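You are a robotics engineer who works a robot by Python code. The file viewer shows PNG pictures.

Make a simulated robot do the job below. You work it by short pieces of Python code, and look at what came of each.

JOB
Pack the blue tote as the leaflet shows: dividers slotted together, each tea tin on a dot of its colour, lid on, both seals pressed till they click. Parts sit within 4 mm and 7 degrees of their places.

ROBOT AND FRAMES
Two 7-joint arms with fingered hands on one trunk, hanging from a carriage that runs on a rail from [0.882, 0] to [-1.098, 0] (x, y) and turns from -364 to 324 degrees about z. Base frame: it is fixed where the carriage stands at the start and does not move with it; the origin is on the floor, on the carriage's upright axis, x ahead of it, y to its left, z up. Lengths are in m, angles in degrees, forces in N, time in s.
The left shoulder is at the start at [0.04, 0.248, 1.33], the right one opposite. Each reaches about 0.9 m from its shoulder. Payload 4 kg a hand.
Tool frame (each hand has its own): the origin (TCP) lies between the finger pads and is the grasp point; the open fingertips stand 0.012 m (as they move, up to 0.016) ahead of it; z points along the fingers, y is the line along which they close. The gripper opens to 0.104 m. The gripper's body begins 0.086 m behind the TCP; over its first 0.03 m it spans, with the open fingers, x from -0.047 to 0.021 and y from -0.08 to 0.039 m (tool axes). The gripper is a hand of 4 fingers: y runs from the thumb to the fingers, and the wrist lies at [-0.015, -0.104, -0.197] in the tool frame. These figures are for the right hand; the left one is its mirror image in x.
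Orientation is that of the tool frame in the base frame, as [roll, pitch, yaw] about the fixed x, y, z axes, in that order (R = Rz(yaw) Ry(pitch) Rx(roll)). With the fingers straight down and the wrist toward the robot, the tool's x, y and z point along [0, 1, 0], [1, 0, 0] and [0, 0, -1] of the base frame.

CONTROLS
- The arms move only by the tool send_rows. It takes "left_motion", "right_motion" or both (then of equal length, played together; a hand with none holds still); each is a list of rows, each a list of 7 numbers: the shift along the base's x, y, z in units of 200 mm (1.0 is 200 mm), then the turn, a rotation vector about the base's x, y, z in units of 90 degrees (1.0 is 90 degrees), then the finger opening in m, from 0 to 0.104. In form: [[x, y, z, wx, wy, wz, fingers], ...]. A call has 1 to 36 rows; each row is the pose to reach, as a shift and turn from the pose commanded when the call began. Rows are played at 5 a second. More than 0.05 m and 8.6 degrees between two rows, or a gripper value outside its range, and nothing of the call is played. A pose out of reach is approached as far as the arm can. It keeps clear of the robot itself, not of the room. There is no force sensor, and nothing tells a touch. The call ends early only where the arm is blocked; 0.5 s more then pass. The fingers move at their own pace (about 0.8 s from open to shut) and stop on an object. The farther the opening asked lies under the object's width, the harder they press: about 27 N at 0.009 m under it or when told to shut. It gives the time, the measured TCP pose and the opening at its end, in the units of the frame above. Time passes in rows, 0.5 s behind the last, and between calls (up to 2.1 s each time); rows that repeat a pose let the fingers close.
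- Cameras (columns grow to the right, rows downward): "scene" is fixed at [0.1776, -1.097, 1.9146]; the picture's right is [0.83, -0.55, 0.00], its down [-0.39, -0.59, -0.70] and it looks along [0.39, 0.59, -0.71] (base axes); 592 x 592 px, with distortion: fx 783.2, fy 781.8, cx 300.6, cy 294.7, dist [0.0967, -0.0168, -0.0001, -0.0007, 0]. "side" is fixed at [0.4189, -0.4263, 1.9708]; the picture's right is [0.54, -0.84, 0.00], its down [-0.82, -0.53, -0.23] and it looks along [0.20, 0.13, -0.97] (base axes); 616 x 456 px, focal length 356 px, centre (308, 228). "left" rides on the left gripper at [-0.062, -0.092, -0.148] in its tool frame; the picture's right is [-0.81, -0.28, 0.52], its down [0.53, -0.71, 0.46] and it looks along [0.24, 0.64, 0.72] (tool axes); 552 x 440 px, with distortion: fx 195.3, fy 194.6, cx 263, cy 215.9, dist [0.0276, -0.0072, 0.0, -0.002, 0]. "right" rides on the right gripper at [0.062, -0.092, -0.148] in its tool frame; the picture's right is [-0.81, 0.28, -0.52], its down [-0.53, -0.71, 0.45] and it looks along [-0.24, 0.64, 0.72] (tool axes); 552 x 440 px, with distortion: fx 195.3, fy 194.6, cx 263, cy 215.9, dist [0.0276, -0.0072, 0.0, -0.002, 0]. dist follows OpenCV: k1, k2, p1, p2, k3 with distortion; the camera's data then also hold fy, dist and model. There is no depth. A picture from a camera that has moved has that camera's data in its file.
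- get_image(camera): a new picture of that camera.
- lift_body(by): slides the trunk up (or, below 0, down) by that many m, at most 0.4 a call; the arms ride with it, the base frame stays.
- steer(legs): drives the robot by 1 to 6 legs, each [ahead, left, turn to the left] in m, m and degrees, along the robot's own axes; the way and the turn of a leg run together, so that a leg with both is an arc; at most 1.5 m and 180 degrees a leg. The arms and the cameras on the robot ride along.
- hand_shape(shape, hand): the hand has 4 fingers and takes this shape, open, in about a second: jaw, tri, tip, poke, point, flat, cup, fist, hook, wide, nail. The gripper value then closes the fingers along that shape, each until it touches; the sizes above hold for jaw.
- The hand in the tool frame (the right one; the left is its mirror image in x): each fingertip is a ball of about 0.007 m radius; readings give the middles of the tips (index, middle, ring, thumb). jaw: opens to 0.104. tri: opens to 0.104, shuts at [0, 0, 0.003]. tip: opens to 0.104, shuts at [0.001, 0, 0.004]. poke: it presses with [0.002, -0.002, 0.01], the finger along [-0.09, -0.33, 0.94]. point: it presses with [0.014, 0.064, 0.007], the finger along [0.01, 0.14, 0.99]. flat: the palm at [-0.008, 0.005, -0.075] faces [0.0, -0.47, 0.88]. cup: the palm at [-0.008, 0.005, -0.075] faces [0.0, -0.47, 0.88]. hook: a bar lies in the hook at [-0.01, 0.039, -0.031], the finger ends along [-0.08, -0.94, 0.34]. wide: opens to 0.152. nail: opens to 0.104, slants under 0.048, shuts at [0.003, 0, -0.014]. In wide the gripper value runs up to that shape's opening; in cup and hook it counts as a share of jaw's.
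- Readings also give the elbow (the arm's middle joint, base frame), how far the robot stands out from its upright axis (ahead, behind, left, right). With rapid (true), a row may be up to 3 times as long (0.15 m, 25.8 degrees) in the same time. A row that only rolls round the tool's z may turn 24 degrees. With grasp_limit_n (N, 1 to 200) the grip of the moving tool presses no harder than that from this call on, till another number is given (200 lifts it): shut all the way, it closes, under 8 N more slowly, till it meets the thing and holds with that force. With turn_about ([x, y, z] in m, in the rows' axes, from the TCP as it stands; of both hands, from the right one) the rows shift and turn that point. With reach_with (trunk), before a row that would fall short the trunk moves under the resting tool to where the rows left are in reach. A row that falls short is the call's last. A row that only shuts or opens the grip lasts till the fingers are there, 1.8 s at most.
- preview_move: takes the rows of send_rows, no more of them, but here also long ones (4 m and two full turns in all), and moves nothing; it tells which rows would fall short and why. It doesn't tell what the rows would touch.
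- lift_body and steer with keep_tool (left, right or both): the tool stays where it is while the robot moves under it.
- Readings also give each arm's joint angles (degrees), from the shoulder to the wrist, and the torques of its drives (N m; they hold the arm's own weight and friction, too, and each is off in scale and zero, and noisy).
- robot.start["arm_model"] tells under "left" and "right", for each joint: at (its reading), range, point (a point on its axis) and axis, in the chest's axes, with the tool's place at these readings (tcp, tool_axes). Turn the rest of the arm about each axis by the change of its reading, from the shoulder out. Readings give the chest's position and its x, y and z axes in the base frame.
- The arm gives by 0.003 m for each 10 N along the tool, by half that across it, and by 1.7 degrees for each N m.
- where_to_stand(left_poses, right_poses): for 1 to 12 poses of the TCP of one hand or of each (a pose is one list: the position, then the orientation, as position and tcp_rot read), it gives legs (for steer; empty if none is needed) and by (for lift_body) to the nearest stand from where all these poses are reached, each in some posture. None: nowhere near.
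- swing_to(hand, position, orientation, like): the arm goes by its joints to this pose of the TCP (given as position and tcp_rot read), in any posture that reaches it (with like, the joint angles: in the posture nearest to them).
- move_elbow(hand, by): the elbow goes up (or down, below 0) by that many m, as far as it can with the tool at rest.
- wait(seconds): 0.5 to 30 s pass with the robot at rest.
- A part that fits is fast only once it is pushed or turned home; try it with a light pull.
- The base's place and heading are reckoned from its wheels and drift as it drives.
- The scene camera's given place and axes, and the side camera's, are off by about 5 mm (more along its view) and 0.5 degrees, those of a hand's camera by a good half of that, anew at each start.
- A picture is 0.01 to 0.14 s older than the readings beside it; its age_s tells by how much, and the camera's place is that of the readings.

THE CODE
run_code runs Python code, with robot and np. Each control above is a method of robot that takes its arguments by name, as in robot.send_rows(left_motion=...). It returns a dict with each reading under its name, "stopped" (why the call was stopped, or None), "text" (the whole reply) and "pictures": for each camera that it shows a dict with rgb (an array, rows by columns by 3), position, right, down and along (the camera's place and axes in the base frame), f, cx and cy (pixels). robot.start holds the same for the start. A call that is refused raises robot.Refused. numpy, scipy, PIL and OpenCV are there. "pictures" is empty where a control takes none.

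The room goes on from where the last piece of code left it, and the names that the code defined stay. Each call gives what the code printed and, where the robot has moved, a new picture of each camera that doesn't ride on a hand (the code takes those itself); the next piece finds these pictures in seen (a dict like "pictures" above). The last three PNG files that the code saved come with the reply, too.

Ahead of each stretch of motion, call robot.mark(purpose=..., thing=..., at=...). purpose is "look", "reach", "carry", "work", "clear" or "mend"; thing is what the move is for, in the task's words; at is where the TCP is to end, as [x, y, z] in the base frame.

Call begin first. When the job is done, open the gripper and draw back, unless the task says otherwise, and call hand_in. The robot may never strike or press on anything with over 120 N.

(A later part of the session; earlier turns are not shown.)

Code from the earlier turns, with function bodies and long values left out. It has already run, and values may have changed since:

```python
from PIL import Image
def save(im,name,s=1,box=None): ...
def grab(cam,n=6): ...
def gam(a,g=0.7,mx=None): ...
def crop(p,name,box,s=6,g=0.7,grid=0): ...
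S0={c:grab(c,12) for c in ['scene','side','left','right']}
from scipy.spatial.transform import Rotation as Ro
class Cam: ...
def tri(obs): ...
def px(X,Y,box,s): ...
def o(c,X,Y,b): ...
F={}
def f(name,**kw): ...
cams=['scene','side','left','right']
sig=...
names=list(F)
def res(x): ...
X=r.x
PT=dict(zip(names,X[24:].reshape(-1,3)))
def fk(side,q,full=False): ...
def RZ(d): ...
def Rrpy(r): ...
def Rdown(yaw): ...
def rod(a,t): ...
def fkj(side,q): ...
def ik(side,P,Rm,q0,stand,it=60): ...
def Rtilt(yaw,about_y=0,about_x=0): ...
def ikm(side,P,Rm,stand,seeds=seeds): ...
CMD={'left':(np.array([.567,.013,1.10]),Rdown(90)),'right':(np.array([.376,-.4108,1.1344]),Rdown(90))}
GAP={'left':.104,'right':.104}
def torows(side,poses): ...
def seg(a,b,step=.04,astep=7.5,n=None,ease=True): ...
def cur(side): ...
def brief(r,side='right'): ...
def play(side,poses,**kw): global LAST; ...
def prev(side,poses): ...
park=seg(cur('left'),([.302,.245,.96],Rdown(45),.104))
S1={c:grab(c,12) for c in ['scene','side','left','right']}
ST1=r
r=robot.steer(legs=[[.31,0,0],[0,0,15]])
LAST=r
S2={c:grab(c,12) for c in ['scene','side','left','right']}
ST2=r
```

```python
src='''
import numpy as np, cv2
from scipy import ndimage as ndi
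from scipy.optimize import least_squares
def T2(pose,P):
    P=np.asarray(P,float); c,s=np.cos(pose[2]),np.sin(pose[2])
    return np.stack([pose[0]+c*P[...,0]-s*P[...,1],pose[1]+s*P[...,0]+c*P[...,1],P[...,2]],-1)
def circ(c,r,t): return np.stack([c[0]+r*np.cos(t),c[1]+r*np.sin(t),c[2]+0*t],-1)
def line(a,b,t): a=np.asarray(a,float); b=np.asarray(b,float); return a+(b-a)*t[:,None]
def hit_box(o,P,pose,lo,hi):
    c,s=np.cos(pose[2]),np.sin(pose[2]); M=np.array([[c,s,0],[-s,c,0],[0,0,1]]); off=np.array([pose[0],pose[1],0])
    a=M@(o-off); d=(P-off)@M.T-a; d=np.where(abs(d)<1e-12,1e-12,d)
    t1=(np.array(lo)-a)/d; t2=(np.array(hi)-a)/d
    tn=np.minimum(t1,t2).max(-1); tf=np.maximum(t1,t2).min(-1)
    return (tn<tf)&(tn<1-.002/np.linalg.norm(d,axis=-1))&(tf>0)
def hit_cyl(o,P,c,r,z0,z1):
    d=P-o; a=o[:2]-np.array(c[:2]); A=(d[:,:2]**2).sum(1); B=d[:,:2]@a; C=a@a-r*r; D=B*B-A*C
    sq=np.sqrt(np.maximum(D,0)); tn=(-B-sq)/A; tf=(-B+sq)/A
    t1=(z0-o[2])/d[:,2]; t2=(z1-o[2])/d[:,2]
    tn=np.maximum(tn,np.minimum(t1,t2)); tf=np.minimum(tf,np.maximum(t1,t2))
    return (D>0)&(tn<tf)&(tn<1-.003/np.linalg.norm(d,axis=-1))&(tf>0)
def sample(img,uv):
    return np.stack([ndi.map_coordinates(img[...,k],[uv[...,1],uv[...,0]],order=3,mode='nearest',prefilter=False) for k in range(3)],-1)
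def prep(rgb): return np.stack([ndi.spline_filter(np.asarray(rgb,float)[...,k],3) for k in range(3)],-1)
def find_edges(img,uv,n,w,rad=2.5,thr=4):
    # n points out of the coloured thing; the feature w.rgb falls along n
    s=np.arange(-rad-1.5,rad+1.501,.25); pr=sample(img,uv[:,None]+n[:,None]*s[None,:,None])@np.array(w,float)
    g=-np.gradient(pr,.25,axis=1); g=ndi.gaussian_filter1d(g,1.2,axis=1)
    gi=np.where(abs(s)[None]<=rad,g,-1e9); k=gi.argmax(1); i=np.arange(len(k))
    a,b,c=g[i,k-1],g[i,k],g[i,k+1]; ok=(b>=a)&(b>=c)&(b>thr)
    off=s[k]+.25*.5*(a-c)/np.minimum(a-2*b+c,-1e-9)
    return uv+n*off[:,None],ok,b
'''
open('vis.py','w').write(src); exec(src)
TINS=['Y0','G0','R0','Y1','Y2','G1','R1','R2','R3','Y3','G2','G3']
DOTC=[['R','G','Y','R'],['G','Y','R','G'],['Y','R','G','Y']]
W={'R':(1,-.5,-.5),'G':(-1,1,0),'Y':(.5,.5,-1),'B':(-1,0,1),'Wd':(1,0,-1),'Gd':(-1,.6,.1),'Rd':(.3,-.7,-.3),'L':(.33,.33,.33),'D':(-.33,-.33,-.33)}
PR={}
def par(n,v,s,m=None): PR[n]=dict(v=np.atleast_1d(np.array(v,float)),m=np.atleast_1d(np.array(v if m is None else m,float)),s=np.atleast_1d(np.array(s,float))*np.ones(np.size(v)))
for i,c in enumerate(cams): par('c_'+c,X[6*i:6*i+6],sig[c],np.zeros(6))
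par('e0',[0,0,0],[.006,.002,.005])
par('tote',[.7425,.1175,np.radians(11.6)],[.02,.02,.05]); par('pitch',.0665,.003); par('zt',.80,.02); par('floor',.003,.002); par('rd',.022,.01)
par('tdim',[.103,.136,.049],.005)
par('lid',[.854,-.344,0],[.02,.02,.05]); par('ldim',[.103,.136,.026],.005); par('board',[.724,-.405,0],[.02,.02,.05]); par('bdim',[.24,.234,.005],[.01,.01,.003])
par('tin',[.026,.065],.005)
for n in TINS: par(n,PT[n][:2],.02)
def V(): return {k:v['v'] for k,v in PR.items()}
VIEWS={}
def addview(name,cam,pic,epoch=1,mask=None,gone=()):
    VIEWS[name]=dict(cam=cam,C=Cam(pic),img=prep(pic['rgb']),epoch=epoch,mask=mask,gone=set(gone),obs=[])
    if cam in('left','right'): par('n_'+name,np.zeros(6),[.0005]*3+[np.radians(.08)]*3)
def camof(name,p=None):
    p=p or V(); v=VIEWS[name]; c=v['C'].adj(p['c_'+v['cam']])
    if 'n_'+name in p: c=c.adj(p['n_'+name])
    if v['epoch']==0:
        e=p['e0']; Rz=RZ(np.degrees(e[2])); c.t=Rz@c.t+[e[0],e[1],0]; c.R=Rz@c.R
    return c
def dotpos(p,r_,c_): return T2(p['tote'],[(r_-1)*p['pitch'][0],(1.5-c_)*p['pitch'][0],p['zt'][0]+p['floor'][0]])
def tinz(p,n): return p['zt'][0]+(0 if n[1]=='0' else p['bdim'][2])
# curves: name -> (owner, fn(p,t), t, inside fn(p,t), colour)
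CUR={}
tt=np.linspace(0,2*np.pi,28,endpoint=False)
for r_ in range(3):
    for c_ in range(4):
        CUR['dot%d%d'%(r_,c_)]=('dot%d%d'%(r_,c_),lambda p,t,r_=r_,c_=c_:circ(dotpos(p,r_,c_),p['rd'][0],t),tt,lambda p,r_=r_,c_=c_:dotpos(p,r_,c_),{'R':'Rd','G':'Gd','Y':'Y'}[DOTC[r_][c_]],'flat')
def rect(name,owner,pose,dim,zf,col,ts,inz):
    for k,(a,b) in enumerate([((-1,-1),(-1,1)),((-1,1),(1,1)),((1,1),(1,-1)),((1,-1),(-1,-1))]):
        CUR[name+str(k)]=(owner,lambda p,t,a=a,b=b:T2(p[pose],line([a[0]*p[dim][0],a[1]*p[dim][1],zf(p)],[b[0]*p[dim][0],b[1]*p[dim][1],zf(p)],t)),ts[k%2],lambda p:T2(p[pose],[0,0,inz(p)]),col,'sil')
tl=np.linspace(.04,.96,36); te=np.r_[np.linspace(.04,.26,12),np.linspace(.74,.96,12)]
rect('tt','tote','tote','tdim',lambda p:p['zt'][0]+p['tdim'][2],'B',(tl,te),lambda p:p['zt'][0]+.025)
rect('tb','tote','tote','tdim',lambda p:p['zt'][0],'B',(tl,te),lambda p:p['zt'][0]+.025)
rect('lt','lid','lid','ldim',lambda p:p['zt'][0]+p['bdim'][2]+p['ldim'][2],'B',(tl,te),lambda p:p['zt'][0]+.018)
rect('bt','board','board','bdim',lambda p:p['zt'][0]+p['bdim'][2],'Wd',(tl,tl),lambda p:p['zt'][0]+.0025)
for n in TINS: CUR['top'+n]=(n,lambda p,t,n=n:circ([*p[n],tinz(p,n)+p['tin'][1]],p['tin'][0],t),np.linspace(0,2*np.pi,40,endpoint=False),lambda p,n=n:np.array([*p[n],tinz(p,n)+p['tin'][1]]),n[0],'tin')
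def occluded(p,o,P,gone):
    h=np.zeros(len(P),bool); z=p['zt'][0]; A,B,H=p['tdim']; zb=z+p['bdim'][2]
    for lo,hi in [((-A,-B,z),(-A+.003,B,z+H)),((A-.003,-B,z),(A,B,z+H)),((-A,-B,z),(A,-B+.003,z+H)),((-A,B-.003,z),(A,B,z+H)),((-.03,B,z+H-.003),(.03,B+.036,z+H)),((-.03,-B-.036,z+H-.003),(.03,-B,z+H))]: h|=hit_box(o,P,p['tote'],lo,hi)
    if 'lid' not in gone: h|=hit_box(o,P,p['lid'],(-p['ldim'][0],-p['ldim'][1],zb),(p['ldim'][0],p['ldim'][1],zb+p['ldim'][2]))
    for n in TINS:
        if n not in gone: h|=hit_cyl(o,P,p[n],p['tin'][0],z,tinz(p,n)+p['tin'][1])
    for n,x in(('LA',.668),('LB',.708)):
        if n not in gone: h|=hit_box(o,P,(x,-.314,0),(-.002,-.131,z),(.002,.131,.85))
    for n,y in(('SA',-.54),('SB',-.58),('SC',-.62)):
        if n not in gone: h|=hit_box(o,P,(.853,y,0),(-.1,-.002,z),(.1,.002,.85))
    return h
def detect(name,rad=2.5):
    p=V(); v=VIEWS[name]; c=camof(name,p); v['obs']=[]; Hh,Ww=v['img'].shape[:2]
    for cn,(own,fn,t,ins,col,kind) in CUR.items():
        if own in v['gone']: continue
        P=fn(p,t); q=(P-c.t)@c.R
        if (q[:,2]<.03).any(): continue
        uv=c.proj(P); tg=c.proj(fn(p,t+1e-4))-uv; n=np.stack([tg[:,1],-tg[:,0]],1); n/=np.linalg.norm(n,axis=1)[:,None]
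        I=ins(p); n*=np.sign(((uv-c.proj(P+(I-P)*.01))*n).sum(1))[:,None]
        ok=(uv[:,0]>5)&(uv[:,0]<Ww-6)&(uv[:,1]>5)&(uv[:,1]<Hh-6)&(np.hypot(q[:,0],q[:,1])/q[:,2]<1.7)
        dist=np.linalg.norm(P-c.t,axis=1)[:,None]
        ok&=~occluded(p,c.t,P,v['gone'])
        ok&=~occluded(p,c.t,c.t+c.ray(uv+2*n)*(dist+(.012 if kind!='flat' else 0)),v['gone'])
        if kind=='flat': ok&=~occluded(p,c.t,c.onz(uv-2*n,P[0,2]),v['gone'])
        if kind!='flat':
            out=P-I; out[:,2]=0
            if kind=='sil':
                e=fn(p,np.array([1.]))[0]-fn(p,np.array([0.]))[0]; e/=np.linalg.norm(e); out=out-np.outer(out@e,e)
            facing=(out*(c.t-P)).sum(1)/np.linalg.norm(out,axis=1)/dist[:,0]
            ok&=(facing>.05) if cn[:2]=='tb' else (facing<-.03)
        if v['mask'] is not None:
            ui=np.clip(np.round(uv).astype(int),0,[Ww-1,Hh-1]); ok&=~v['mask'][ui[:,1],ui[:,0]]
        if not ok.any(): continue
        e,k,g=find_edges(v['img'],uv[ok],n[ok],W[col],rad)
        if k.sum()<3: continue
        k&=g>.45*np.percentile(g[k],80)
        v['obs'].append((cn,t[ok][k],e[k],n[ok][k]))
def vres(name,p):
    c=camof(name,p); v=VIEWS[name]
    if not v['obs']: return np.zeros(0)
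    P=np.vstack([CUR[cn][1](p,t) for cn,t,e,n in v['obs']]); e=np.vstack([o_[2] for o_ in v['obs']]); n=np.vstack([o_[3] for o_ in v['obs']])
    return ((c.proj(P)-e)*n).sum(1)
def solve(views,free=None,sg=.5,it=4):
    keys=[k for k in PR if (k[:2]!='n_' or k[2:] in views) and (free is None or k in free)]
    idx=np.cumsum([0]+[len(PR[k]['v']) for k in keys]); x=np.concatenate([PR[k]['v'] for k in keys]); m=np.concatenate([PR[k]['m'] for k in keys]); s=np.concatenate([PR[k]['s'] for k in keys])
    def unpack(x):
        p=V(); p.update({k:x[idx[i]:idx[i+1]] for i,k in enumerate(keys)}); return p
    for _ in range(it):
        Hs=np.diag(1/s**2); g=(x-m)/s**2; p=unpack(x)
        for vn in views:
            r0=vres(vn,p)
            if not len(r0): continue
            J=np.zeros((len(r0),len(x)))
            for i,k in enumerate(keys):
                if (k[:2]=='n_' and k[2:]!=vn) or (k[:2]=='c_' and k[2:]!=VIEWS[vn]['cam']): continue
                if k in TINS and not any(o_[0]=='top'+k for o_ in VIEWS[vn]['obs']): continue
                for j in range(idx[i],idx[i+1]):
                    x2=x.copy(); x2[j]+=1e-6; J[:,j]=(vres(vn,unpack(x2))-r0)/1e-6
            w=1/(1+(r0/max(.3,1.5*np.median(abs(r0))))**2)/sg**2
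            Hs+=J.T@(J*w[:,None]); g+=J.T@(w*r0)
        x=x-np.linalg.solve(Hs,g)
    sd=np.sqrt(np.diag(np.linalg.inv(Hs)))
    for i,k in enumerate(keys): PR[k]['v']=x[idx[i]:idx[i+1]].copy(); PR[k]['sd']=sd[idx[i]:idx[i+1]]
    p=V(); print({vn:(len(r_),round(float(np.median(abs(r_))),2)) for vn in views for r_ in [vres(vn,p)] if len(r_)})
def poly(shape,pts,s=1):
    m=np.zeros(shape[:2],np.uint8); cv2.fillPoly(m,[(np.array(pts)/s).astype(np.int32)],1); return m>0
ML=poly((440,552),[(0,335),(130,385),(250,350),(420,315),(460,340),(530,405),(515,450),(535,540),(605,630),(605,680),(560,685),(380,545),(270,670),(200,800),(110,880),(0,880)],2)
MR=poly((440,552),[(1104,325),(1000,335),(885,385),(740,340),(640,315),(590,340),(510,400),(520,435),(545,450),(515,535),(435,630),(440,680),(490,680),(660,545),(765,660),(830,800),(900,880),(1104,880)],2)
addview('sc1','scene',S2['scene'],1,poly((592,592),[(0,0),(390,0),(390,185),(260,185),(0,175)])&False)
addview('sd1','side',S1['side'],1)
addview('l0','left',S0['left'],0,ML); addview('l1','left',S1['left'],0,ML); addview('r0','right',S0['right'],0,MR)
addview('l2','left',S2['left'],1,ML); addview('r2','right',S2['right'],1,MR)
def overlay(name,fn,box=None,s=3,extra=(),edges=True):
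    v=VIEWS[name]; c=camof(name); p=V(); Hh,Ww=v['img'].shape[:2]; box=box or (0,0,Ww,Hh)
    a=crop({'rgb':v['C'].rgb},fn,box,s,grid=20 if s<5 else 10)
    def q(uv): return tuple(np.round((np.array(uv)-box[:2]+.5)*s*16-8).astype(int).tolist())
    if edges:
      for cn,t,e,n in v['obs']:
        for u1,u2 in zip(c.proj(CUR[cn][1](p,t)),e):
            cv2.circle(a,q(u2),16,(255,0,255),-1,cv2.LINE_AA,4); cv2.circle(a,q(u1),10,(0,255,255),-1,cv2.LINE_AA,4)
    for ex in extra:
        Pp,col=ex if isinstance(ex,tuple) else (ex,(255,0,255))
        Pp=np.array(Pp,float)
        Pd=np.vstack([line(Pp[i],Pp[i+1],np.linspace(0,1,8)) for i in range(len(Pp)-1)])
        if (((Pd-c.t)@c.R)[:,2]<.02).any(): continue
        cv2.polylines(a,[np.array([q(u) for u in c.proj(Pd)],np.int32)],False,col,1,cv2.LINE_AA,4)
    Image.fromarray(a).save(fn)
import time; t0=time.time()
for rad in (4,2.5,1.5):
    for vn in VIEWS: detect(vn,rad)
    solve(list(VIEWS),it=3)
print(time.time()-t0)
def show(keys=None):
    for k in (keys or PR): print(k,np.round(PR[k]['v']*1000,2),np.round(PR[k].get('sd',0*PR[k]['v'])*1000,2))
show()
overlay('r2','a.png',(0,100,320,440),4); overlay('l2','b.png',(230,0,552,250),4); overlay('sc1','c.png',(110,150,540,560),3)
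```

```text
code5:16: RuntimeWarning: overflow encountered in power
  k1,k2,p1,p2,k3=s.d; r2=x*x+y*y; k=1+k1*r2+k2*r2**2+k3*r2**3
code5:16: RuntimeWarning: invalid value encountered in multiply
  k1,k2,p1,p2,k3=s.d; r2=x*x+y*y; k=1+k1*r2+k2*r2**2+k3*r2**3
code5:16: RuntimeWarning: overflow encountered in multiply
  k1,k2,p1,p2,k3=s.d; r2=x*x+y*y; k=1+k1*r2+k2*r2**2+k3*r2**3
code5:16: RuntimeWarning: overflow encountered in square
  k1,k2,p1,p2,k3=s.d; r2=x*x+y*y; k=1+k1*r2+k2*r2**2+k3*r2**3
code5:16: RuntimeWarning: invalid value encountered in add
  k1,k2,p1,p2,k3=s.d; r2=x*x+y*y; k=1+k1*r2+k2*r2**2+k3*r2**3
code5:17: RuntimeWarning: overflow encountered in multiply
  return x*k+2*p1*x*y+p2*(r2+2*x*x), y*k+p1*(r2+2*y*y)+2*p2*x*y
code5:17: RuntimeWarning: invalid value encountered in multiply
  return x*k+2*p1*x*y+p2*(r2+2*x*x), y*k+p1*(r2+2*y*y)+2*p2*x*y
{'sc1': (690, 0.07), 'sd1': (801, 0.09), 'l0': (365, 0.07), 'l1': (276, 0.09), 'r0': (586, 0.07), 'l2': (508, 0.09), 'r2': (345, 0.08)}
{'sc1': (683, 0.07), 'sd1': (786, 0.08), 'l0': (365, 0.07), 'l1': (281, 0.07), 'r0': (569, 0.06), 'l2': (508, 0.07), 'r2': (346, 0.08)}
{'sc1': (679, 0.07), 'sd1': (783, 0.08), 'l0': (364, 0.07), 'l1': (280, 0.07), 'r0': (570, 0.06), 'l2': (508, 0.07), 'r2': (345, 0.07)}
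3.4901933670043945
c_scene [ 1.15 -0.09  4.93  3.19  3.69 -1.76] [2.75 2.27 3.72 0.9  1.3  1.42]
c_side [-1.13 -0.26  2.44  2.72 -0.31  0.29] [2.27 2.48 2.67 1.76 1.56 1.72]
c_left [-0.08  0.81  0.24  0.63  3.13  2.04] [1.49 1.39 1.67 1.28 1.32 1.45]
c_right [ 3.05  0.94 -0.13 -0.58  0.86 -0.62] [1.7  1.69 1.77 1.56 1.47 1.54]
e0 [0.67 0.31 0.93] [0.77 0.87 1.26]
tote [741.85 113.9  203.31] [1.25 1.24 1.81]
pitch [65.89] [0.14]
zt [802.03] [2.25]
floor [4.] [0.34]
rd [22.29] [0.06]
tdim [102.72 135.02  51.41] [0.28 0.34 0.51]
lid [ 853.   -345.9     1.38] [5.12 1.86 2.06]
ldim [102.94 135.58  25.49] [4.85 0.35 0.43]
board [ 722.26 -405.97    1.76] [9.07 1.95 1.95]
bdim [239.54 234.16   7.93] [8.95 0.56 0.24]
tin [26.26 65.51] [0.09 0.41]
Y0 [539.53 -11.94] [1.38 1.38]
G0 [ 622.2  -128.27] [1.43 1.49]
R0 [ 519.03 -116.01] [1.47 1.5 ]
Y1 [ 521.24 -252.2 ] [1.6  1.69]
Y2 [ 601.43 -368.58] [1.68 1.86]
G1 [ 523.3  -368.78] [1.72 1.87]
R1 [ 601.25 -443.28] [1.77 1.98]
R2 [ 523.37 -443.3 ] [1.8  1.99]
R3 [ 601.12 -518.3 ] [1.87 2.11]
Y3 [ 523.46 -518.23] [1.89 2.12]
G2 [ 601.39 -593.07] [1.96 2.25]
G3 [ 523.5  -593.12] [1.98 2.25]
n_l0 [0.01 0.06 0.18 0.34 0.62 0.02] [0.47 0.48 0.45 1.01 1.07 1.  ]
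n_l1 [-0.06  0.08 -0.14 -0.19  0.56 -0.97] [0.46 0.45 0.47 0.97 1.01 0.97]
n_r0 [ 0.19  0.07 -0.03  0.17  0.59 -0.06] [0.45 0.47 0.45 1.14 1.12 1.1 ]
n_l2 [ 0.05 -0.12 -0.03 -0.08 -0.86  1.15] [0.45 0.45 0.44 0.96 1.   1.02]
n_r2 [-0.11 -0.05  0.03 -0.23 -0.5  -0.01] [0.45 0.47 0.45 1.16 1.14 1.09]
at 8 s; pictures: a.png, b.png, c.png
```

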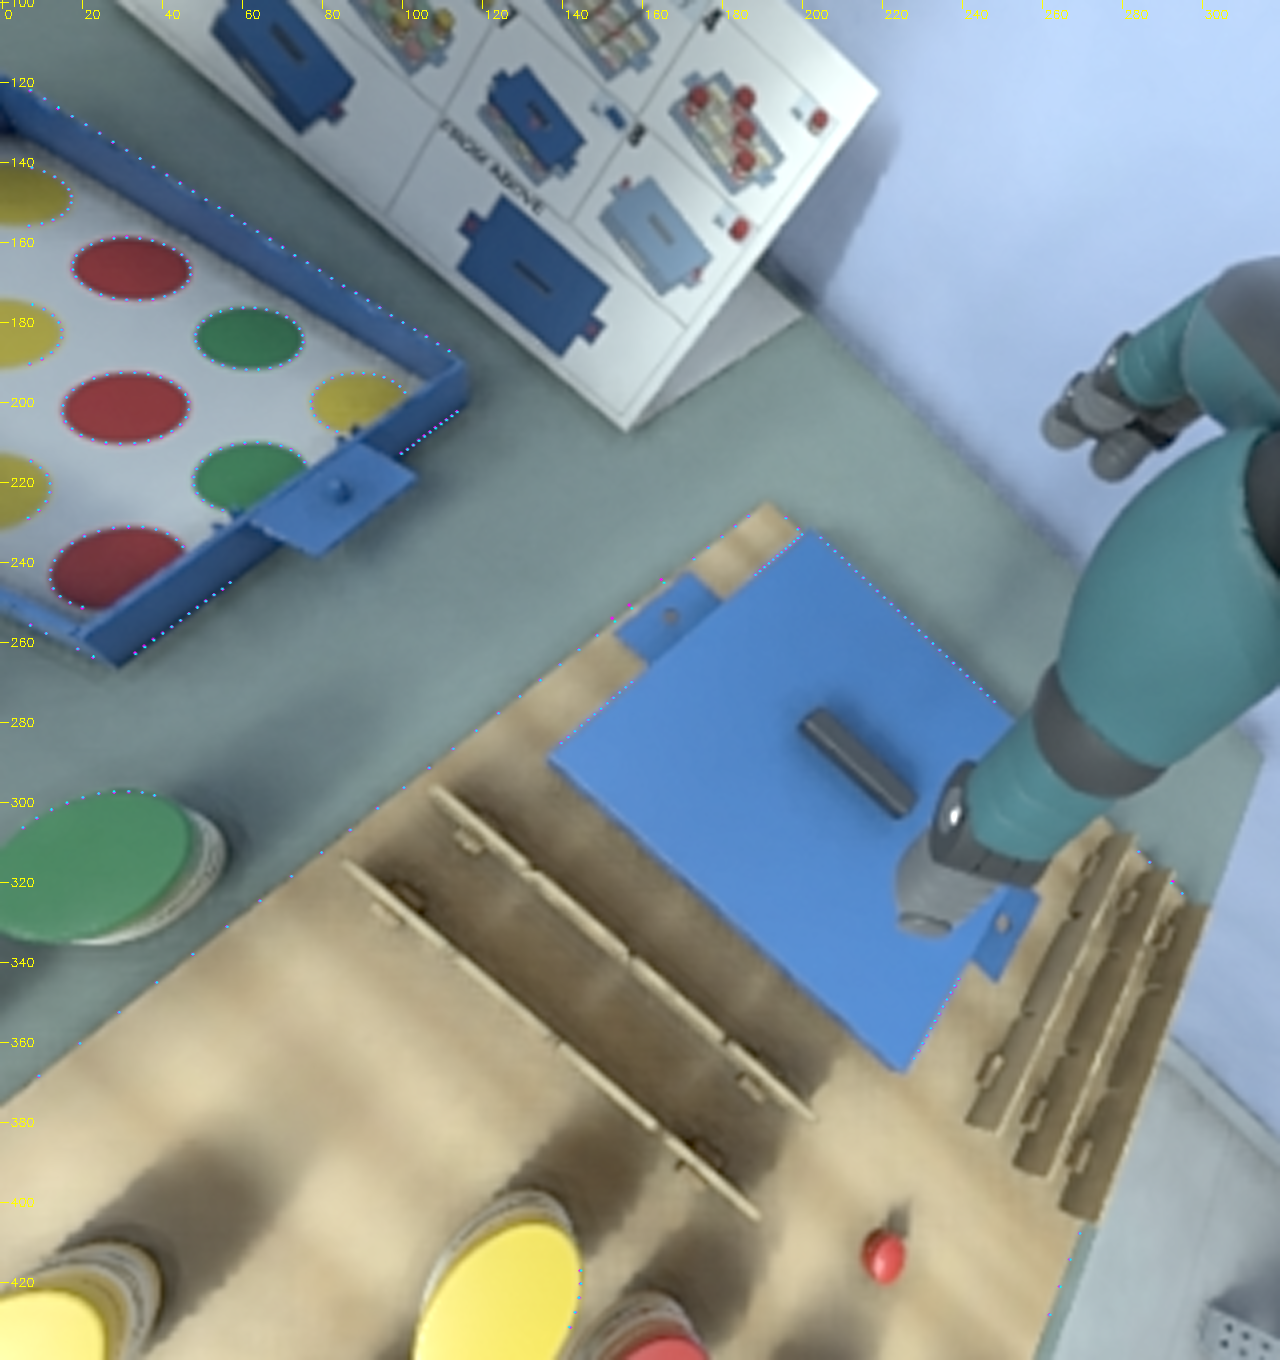

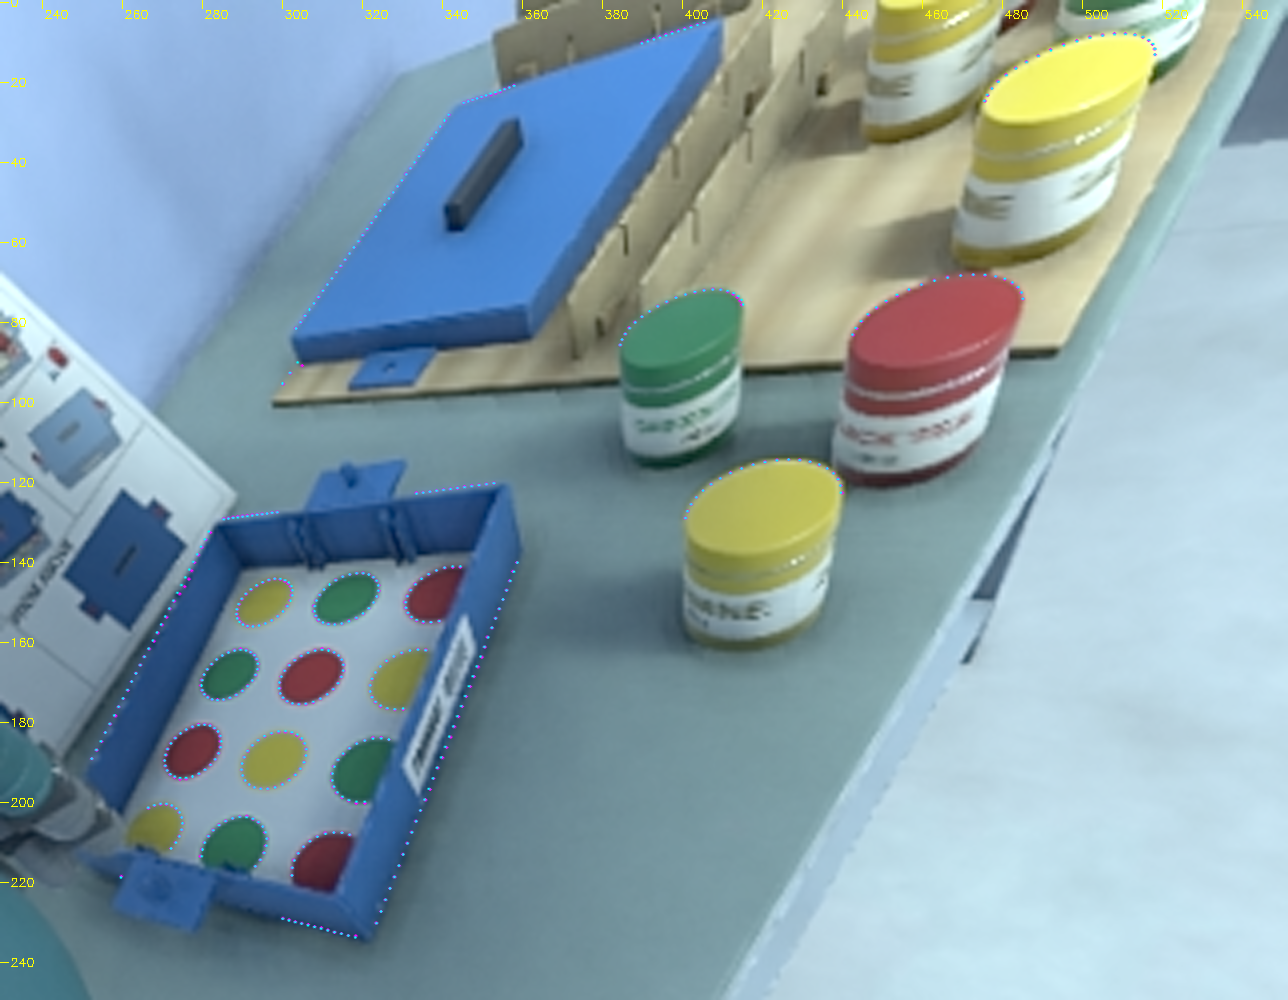

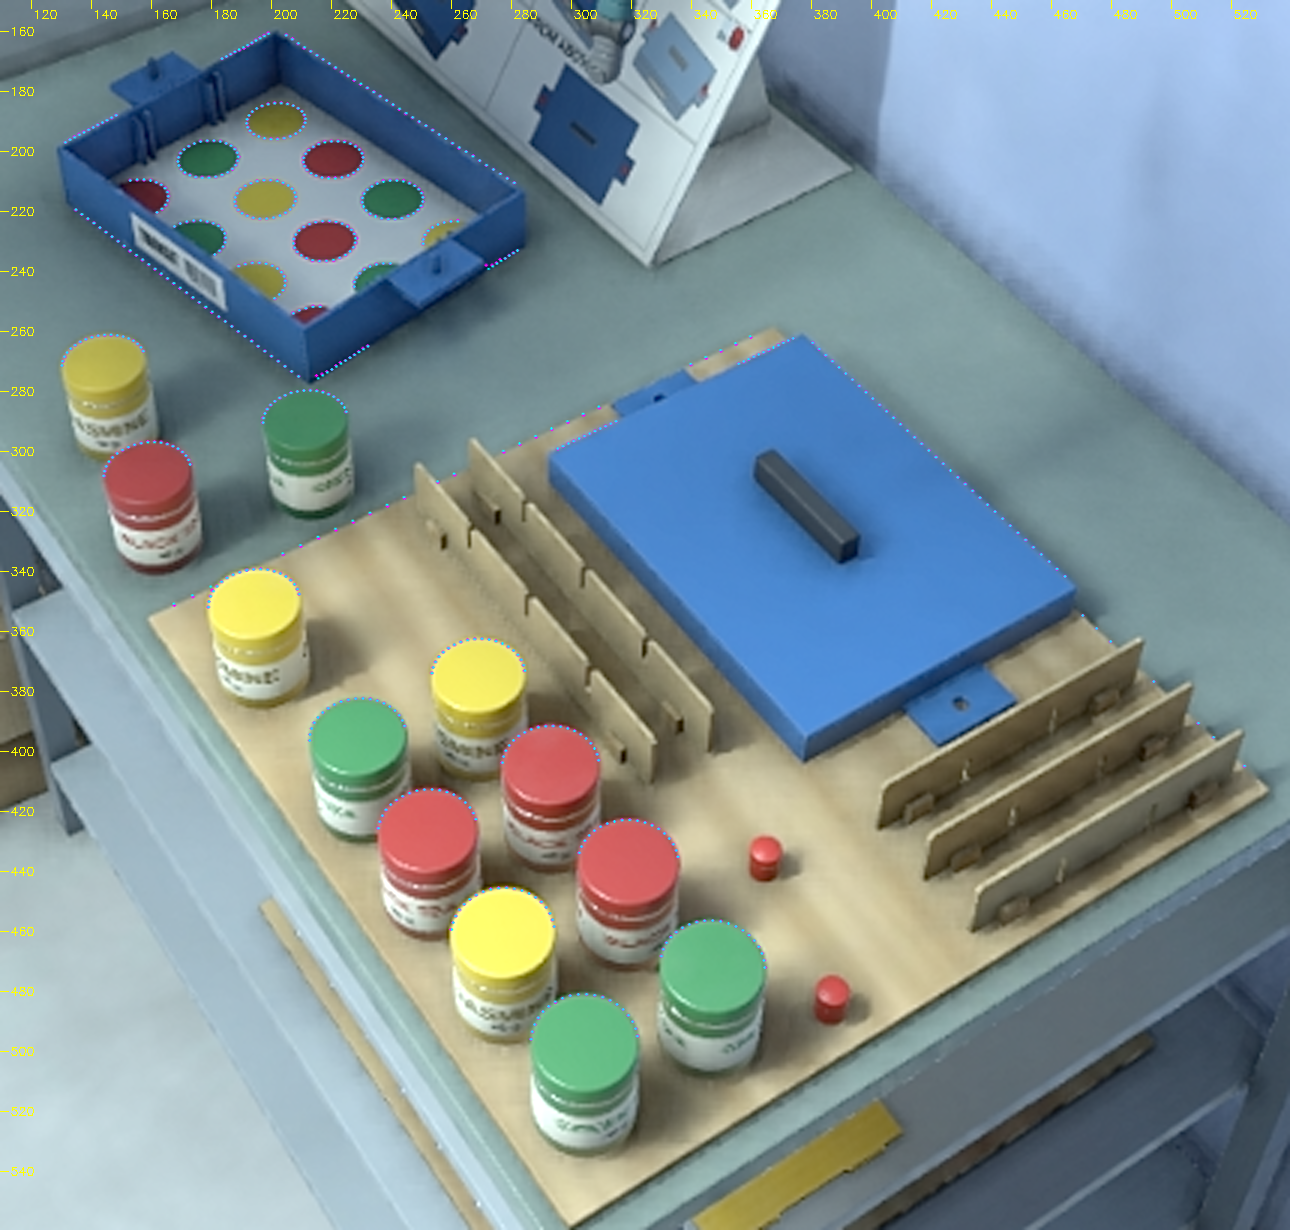

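```python
import warnings; warnings.filterwarnings('ignore')
vm={'scene':'sc1','side':'sd1','left':'l0','right':'r0'}
for n in names:
    if n[0] in 'LShse' and n[:3]!='lid':
        P,e=tri([(camof(vm[c]),uv) for c,uv in F[n].items()]); PT[n]=P; print(n,np.round(P*1000,1),np.round(abs(e).max(),1))
CMD['right']=(np.array(ST2['right_position']),Rrpy(ST2['right_tcp_rot'])); CMD['left']=(np.array(ST2['left_position']),Rrpy(ST2['left_tcp_rot']))
path=seg(cur('right'),([.70,-.30,.90],Rdown(90),.024))
prev('right',path)
STAND=(.306,15,1.41)
q=np.array(ST2['right_joint angles'])
for P,Rm,g in path:
    q,e,m=ik('right',P,Rm,q,STAND,12); print(np.round(q),round(e,1))
overlay('r2','a.png',(215,180,345,345),7,edges=False)
```

```text
eR1 [805.3 -45.8 851.4] 0.4
eR2 [746.4 -58.2 848.9] 0.6
eL1 [736.7 285.1 853.1] 0.3
eL2 [678.5 273.1 850.3] 0.3
holeL [ 852.3 -191.7  813.2] 0.1
holeR [ 853.4 -498.8  812.7] 0.2
s0 [ 688.3 -525.9  826.8] 0.3
s1 [ 664.5 -616.1  827.4] 0.3
LA_l [ 669.4 -187.7  851.9] 0.8
LB_l [ 708.6 -187.2  851.8] 0.7
LA_r [ 669.  -446.3  849.5] 0.1
LB_r [ 708.9 -446.1  849.8] 0.3
LA_s0 [ 668.4 -249.4  851.3] 0.6
LA_s1 [ 668.4 -314.7  851.2] 0.7
LA_s2 [ 668.3 -381.1  850.6] 0.2
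LB_s0 [ 708.5 -249.3  851.2] 0.6
LB_s1 [ 708.2 -315.5  852. ] 0.6
LB_s2 [ 708.4 -381.6  851. ] 0.2
SA_f [ 950.3 -540.8  851.2] 0.6
SB_f [ 950.2 -580.2  851.7] 0.4
SC_f [ 950.5 -620.1  851.2] 0.3
SA_n [ 754.5 -539.6  849.7] 1.9
SB_n [ 755.2 -578.8  849.2] 1.9
SC_n [ 755.4 -618.5  848.3] 1.9
SA_fb [ 953.1 -541.2  811.5] 0.9
every row is in reach
right fingertips at the last pose, as now bent (base frame): [[0.758, -0.291, 0.897], [0.759, -0.309, 0.896], [0.693, -0.325, 0.955], [0.64, -0.3, 0.898]]
[ 15. 131. -41. 141.  55. -21.  69.] 0.0
[ 22. 122. -50. 142.  45. -29.  72.] 0.0
[ 26. 115. -59. 142.  34. -33.  77.] 0.0
[ 28. 110. -66. 140.  23. -36.  83.] 0.0
[ 27. 105. -72. 138.  14. -39.  90.] 0.0
[ 26. 101. -76. 136.   5. -41.  96.] 0.0
[ 23.  96. -78. 132.  -2. -44. 102.] 0.0
[ 19.  91. -79. 128.  -8. -46. 107.] 0.0
[ 15.  86. -78. 124. -12. -47. 111.] 0.0
at 8 s; pictures: scene, side, a.png
```

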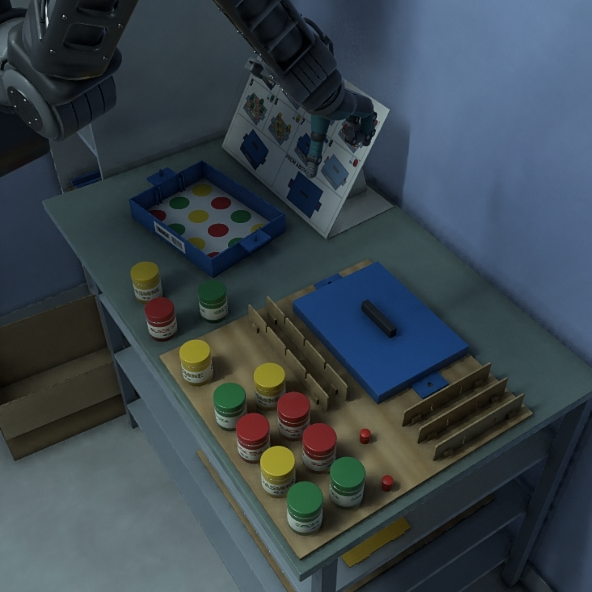

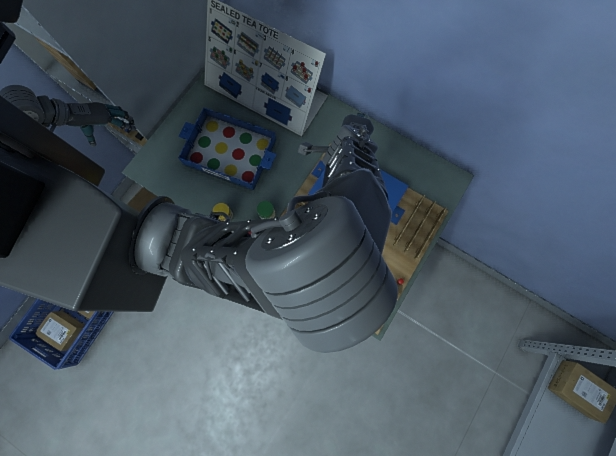

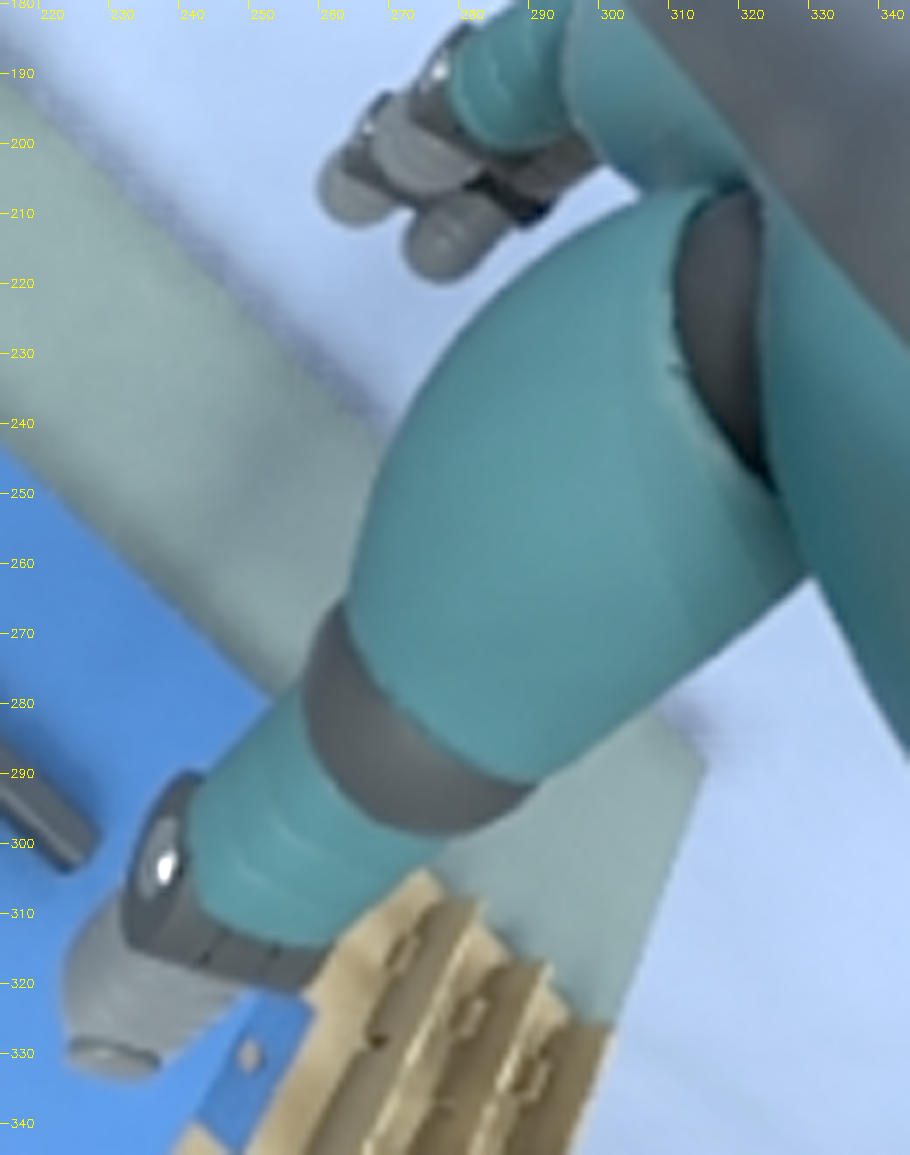

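```python
for S,ST in((S0,robot.start),(S1,ST1),(S2,ST2)):
  for s_ in('right','left'):
    Rt=Rrpy(ST[s_+'_tcp_rot']); c=Cam(S[s_])
    print(s_,Rt.T@(c.t-ST[s_+'_position']),(Rt.T@c.R).T.ravel())
c=camof('r2'); Rt=Rrpy(ST2['right_tcp_rot'])
tips=np.array(ST2['right_fingertips'])@Rt.T+ST2['right_position']
print(c.proj(tips),VIEWS['r2']['C'].proj(tips))
def ballring(c,P,r=.007):
    d=P-c.t; d/=np.linalg.norm(d); u=np.cross(d,[0,0,1.]); u/=np.linalg.norm(u); v=np.cross(d,u); t=np.linspace(0,2*np.pi,25)
    return P+r*(np.outer(np.cos(t),u)+np.outer(np.sin(t),v))
overlay('r2','a.png',(215,180,345,345),7,edges=False,extra=[ballring(c,t) for t in tips])
overlay('sc1','b.png',(290,90,390,190),9,edges=False,extra=[ballring(camof('sc1'),t) for t in tips])
for i in range(3):
    p_=robot.get_image(camera='right')['pictures']['right']; print(p_['position'],p_['along'])
```

```text
right [ 0.0623 -0.0932 -0.1501] [-0.8098  0.2769 -0.5172 -0.5336 -0.7141  0.4531 -0.2439  0.6429  0.7261]
left [-0.0609 -0.0912 -0.1492] [-0.8106 -0.2757  0.5167  0.533  -0.713   0.4556  0.2428  0.6447  0.7249]
right [ 0.0623 -0.0933 -0.15  ] [-0.8098  0.2769 -0.5172 -0.5335 -0.7142  0.4531 -0.2439  0.6429  0.7261]
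left [-0.0618 -0.0915 -0.1492] [-0.8098 -0.2773  0.517   0.5343 -0.7126  0.4547  0.2423  0.6445  0.7252]
right [ 0.0617 -0.092  -0.1495] [-0.81    0.2757 -0.5175 -0.5333 -0.7133  0.4547 -0.2438  0.6443  0.7248]
left [-0.0606 -0.0901 -0.1488] [-0.8123 -0.2746  0.5146  0.5309 -0.7134  0.4574  0.2414  0.6448  0.7252]
[[265.1185 206.5354]
 [276.81   214.5246]
 [320.4841 253.6554]
 [232.0129 320.7429]] [[267.8018 207.4849]
 [279.4233 215.4454]
 [324.6243 255.0365]
 [236.1044 322.2435]]
[ 0.671  -0.2631  1.365 ] [ 0.6856 -0.0676 -0.7248]
[ 0.671  -0.2631  1.365 ] [ 0.6856 -0.0676 -0.7248]
[ 0.671  -0.2631  1.365 ] [ 0.6856 -0.0676 -0.7248]
at 8 s; pictures: a.png, b.png
```

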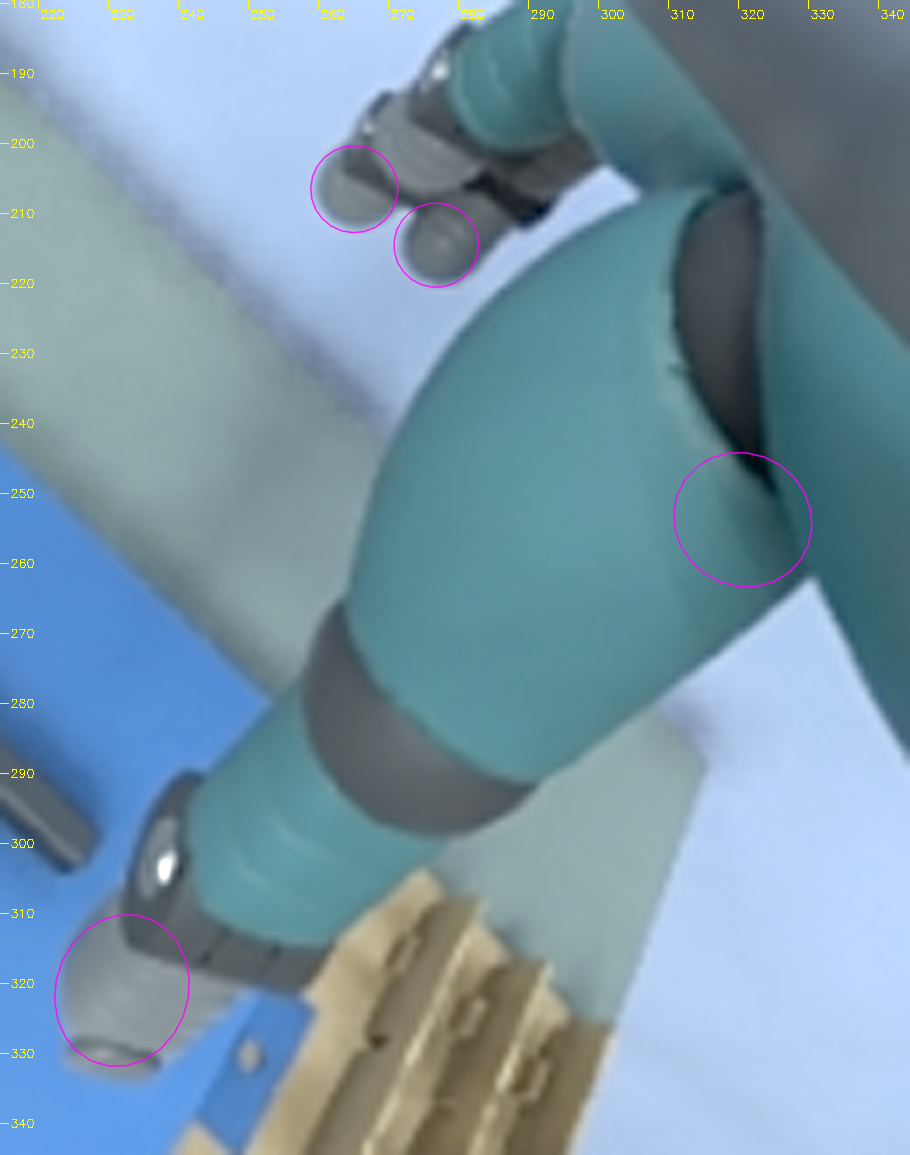

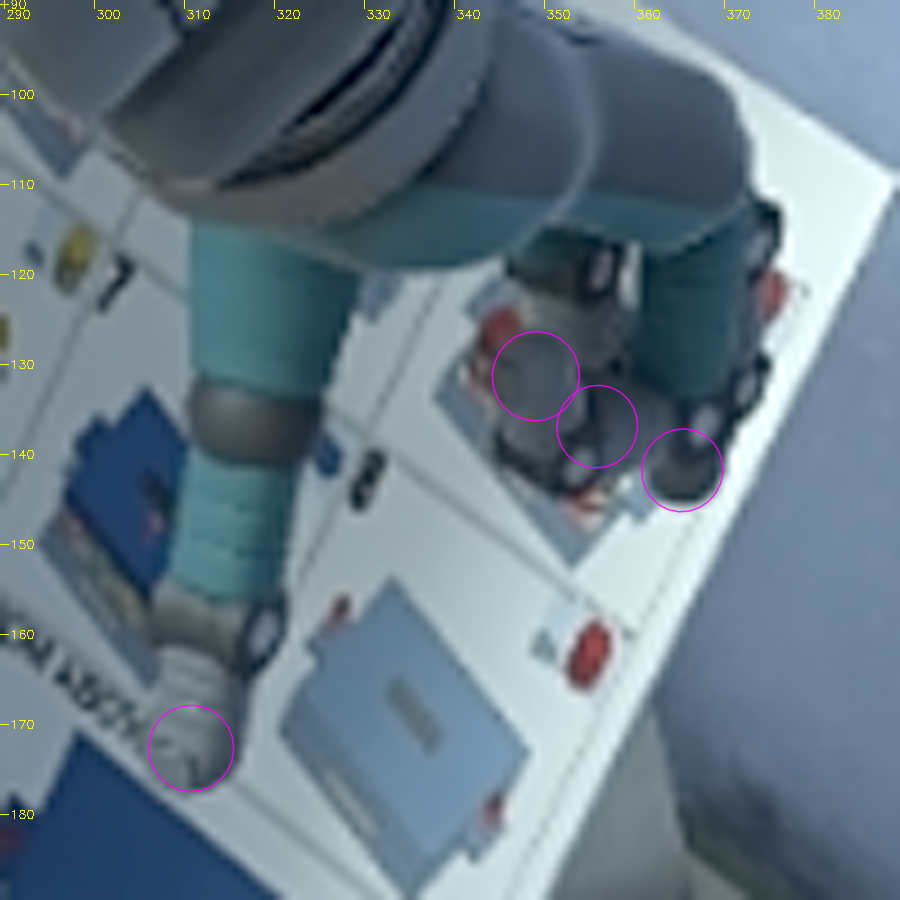

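```python
robot.mark(purpose='reach',thing='long divider',at=[.7085,-.2985,.837])
path=seg(cur('right'),([.7085,-.2985,.90],Rdown(90),.024))+[(np.array([.7085,-.2985,.88]),Rdown(90),.024),(np.array([.7085,-.2985,.872]),Rdown(90),.024)]
r=play('right',path); print(r['right_fingertips'],r['right_elbow'])
HE=[]
def snap(tag,which=('right','scene','left'),n=8):
    global SN
    SN={c:grab(c,n) for c in which}
    if 'right' in which:
        Rt=Rrpy(LAST['right_tcp_rot']); c=Cam(SN['right']); HE.append((Rt.T@(c.t-LAST['right_position']),Rt.T@c.R))
    return SN
S3=snap('3',('right','scene','left','side'))
crop(S3['right'],'a.png',(0,0,552,440),2,grid=20); crop(S3['scene'],'b.png',(200,230,380,420),6,grid=10)
```

```text
t 10.6 stopped None | right [0.7076, -0.2989, 0.8722] [-179.9, -0.3, 90.0] gap 0.0226 q [12.5, 81.4, -75.8, 118.0, -13.7, -45.7, 111.3] chest [0.306, -0.0006, 1.4105]
   err mm [-0.9 -0.4  0.2] deg [0.3 0.1 0. ]
[[0.0088, 0.0193, 0.0039], [-0.0087, 0.0188, 0.0041], [-0.026, -0.0069, -0.055], [0.0, -0.0206, 0.003]] [0.5135, -0.5296, 1.3345]
at 11 s; pictures: scene, side, a.png, b.png
```

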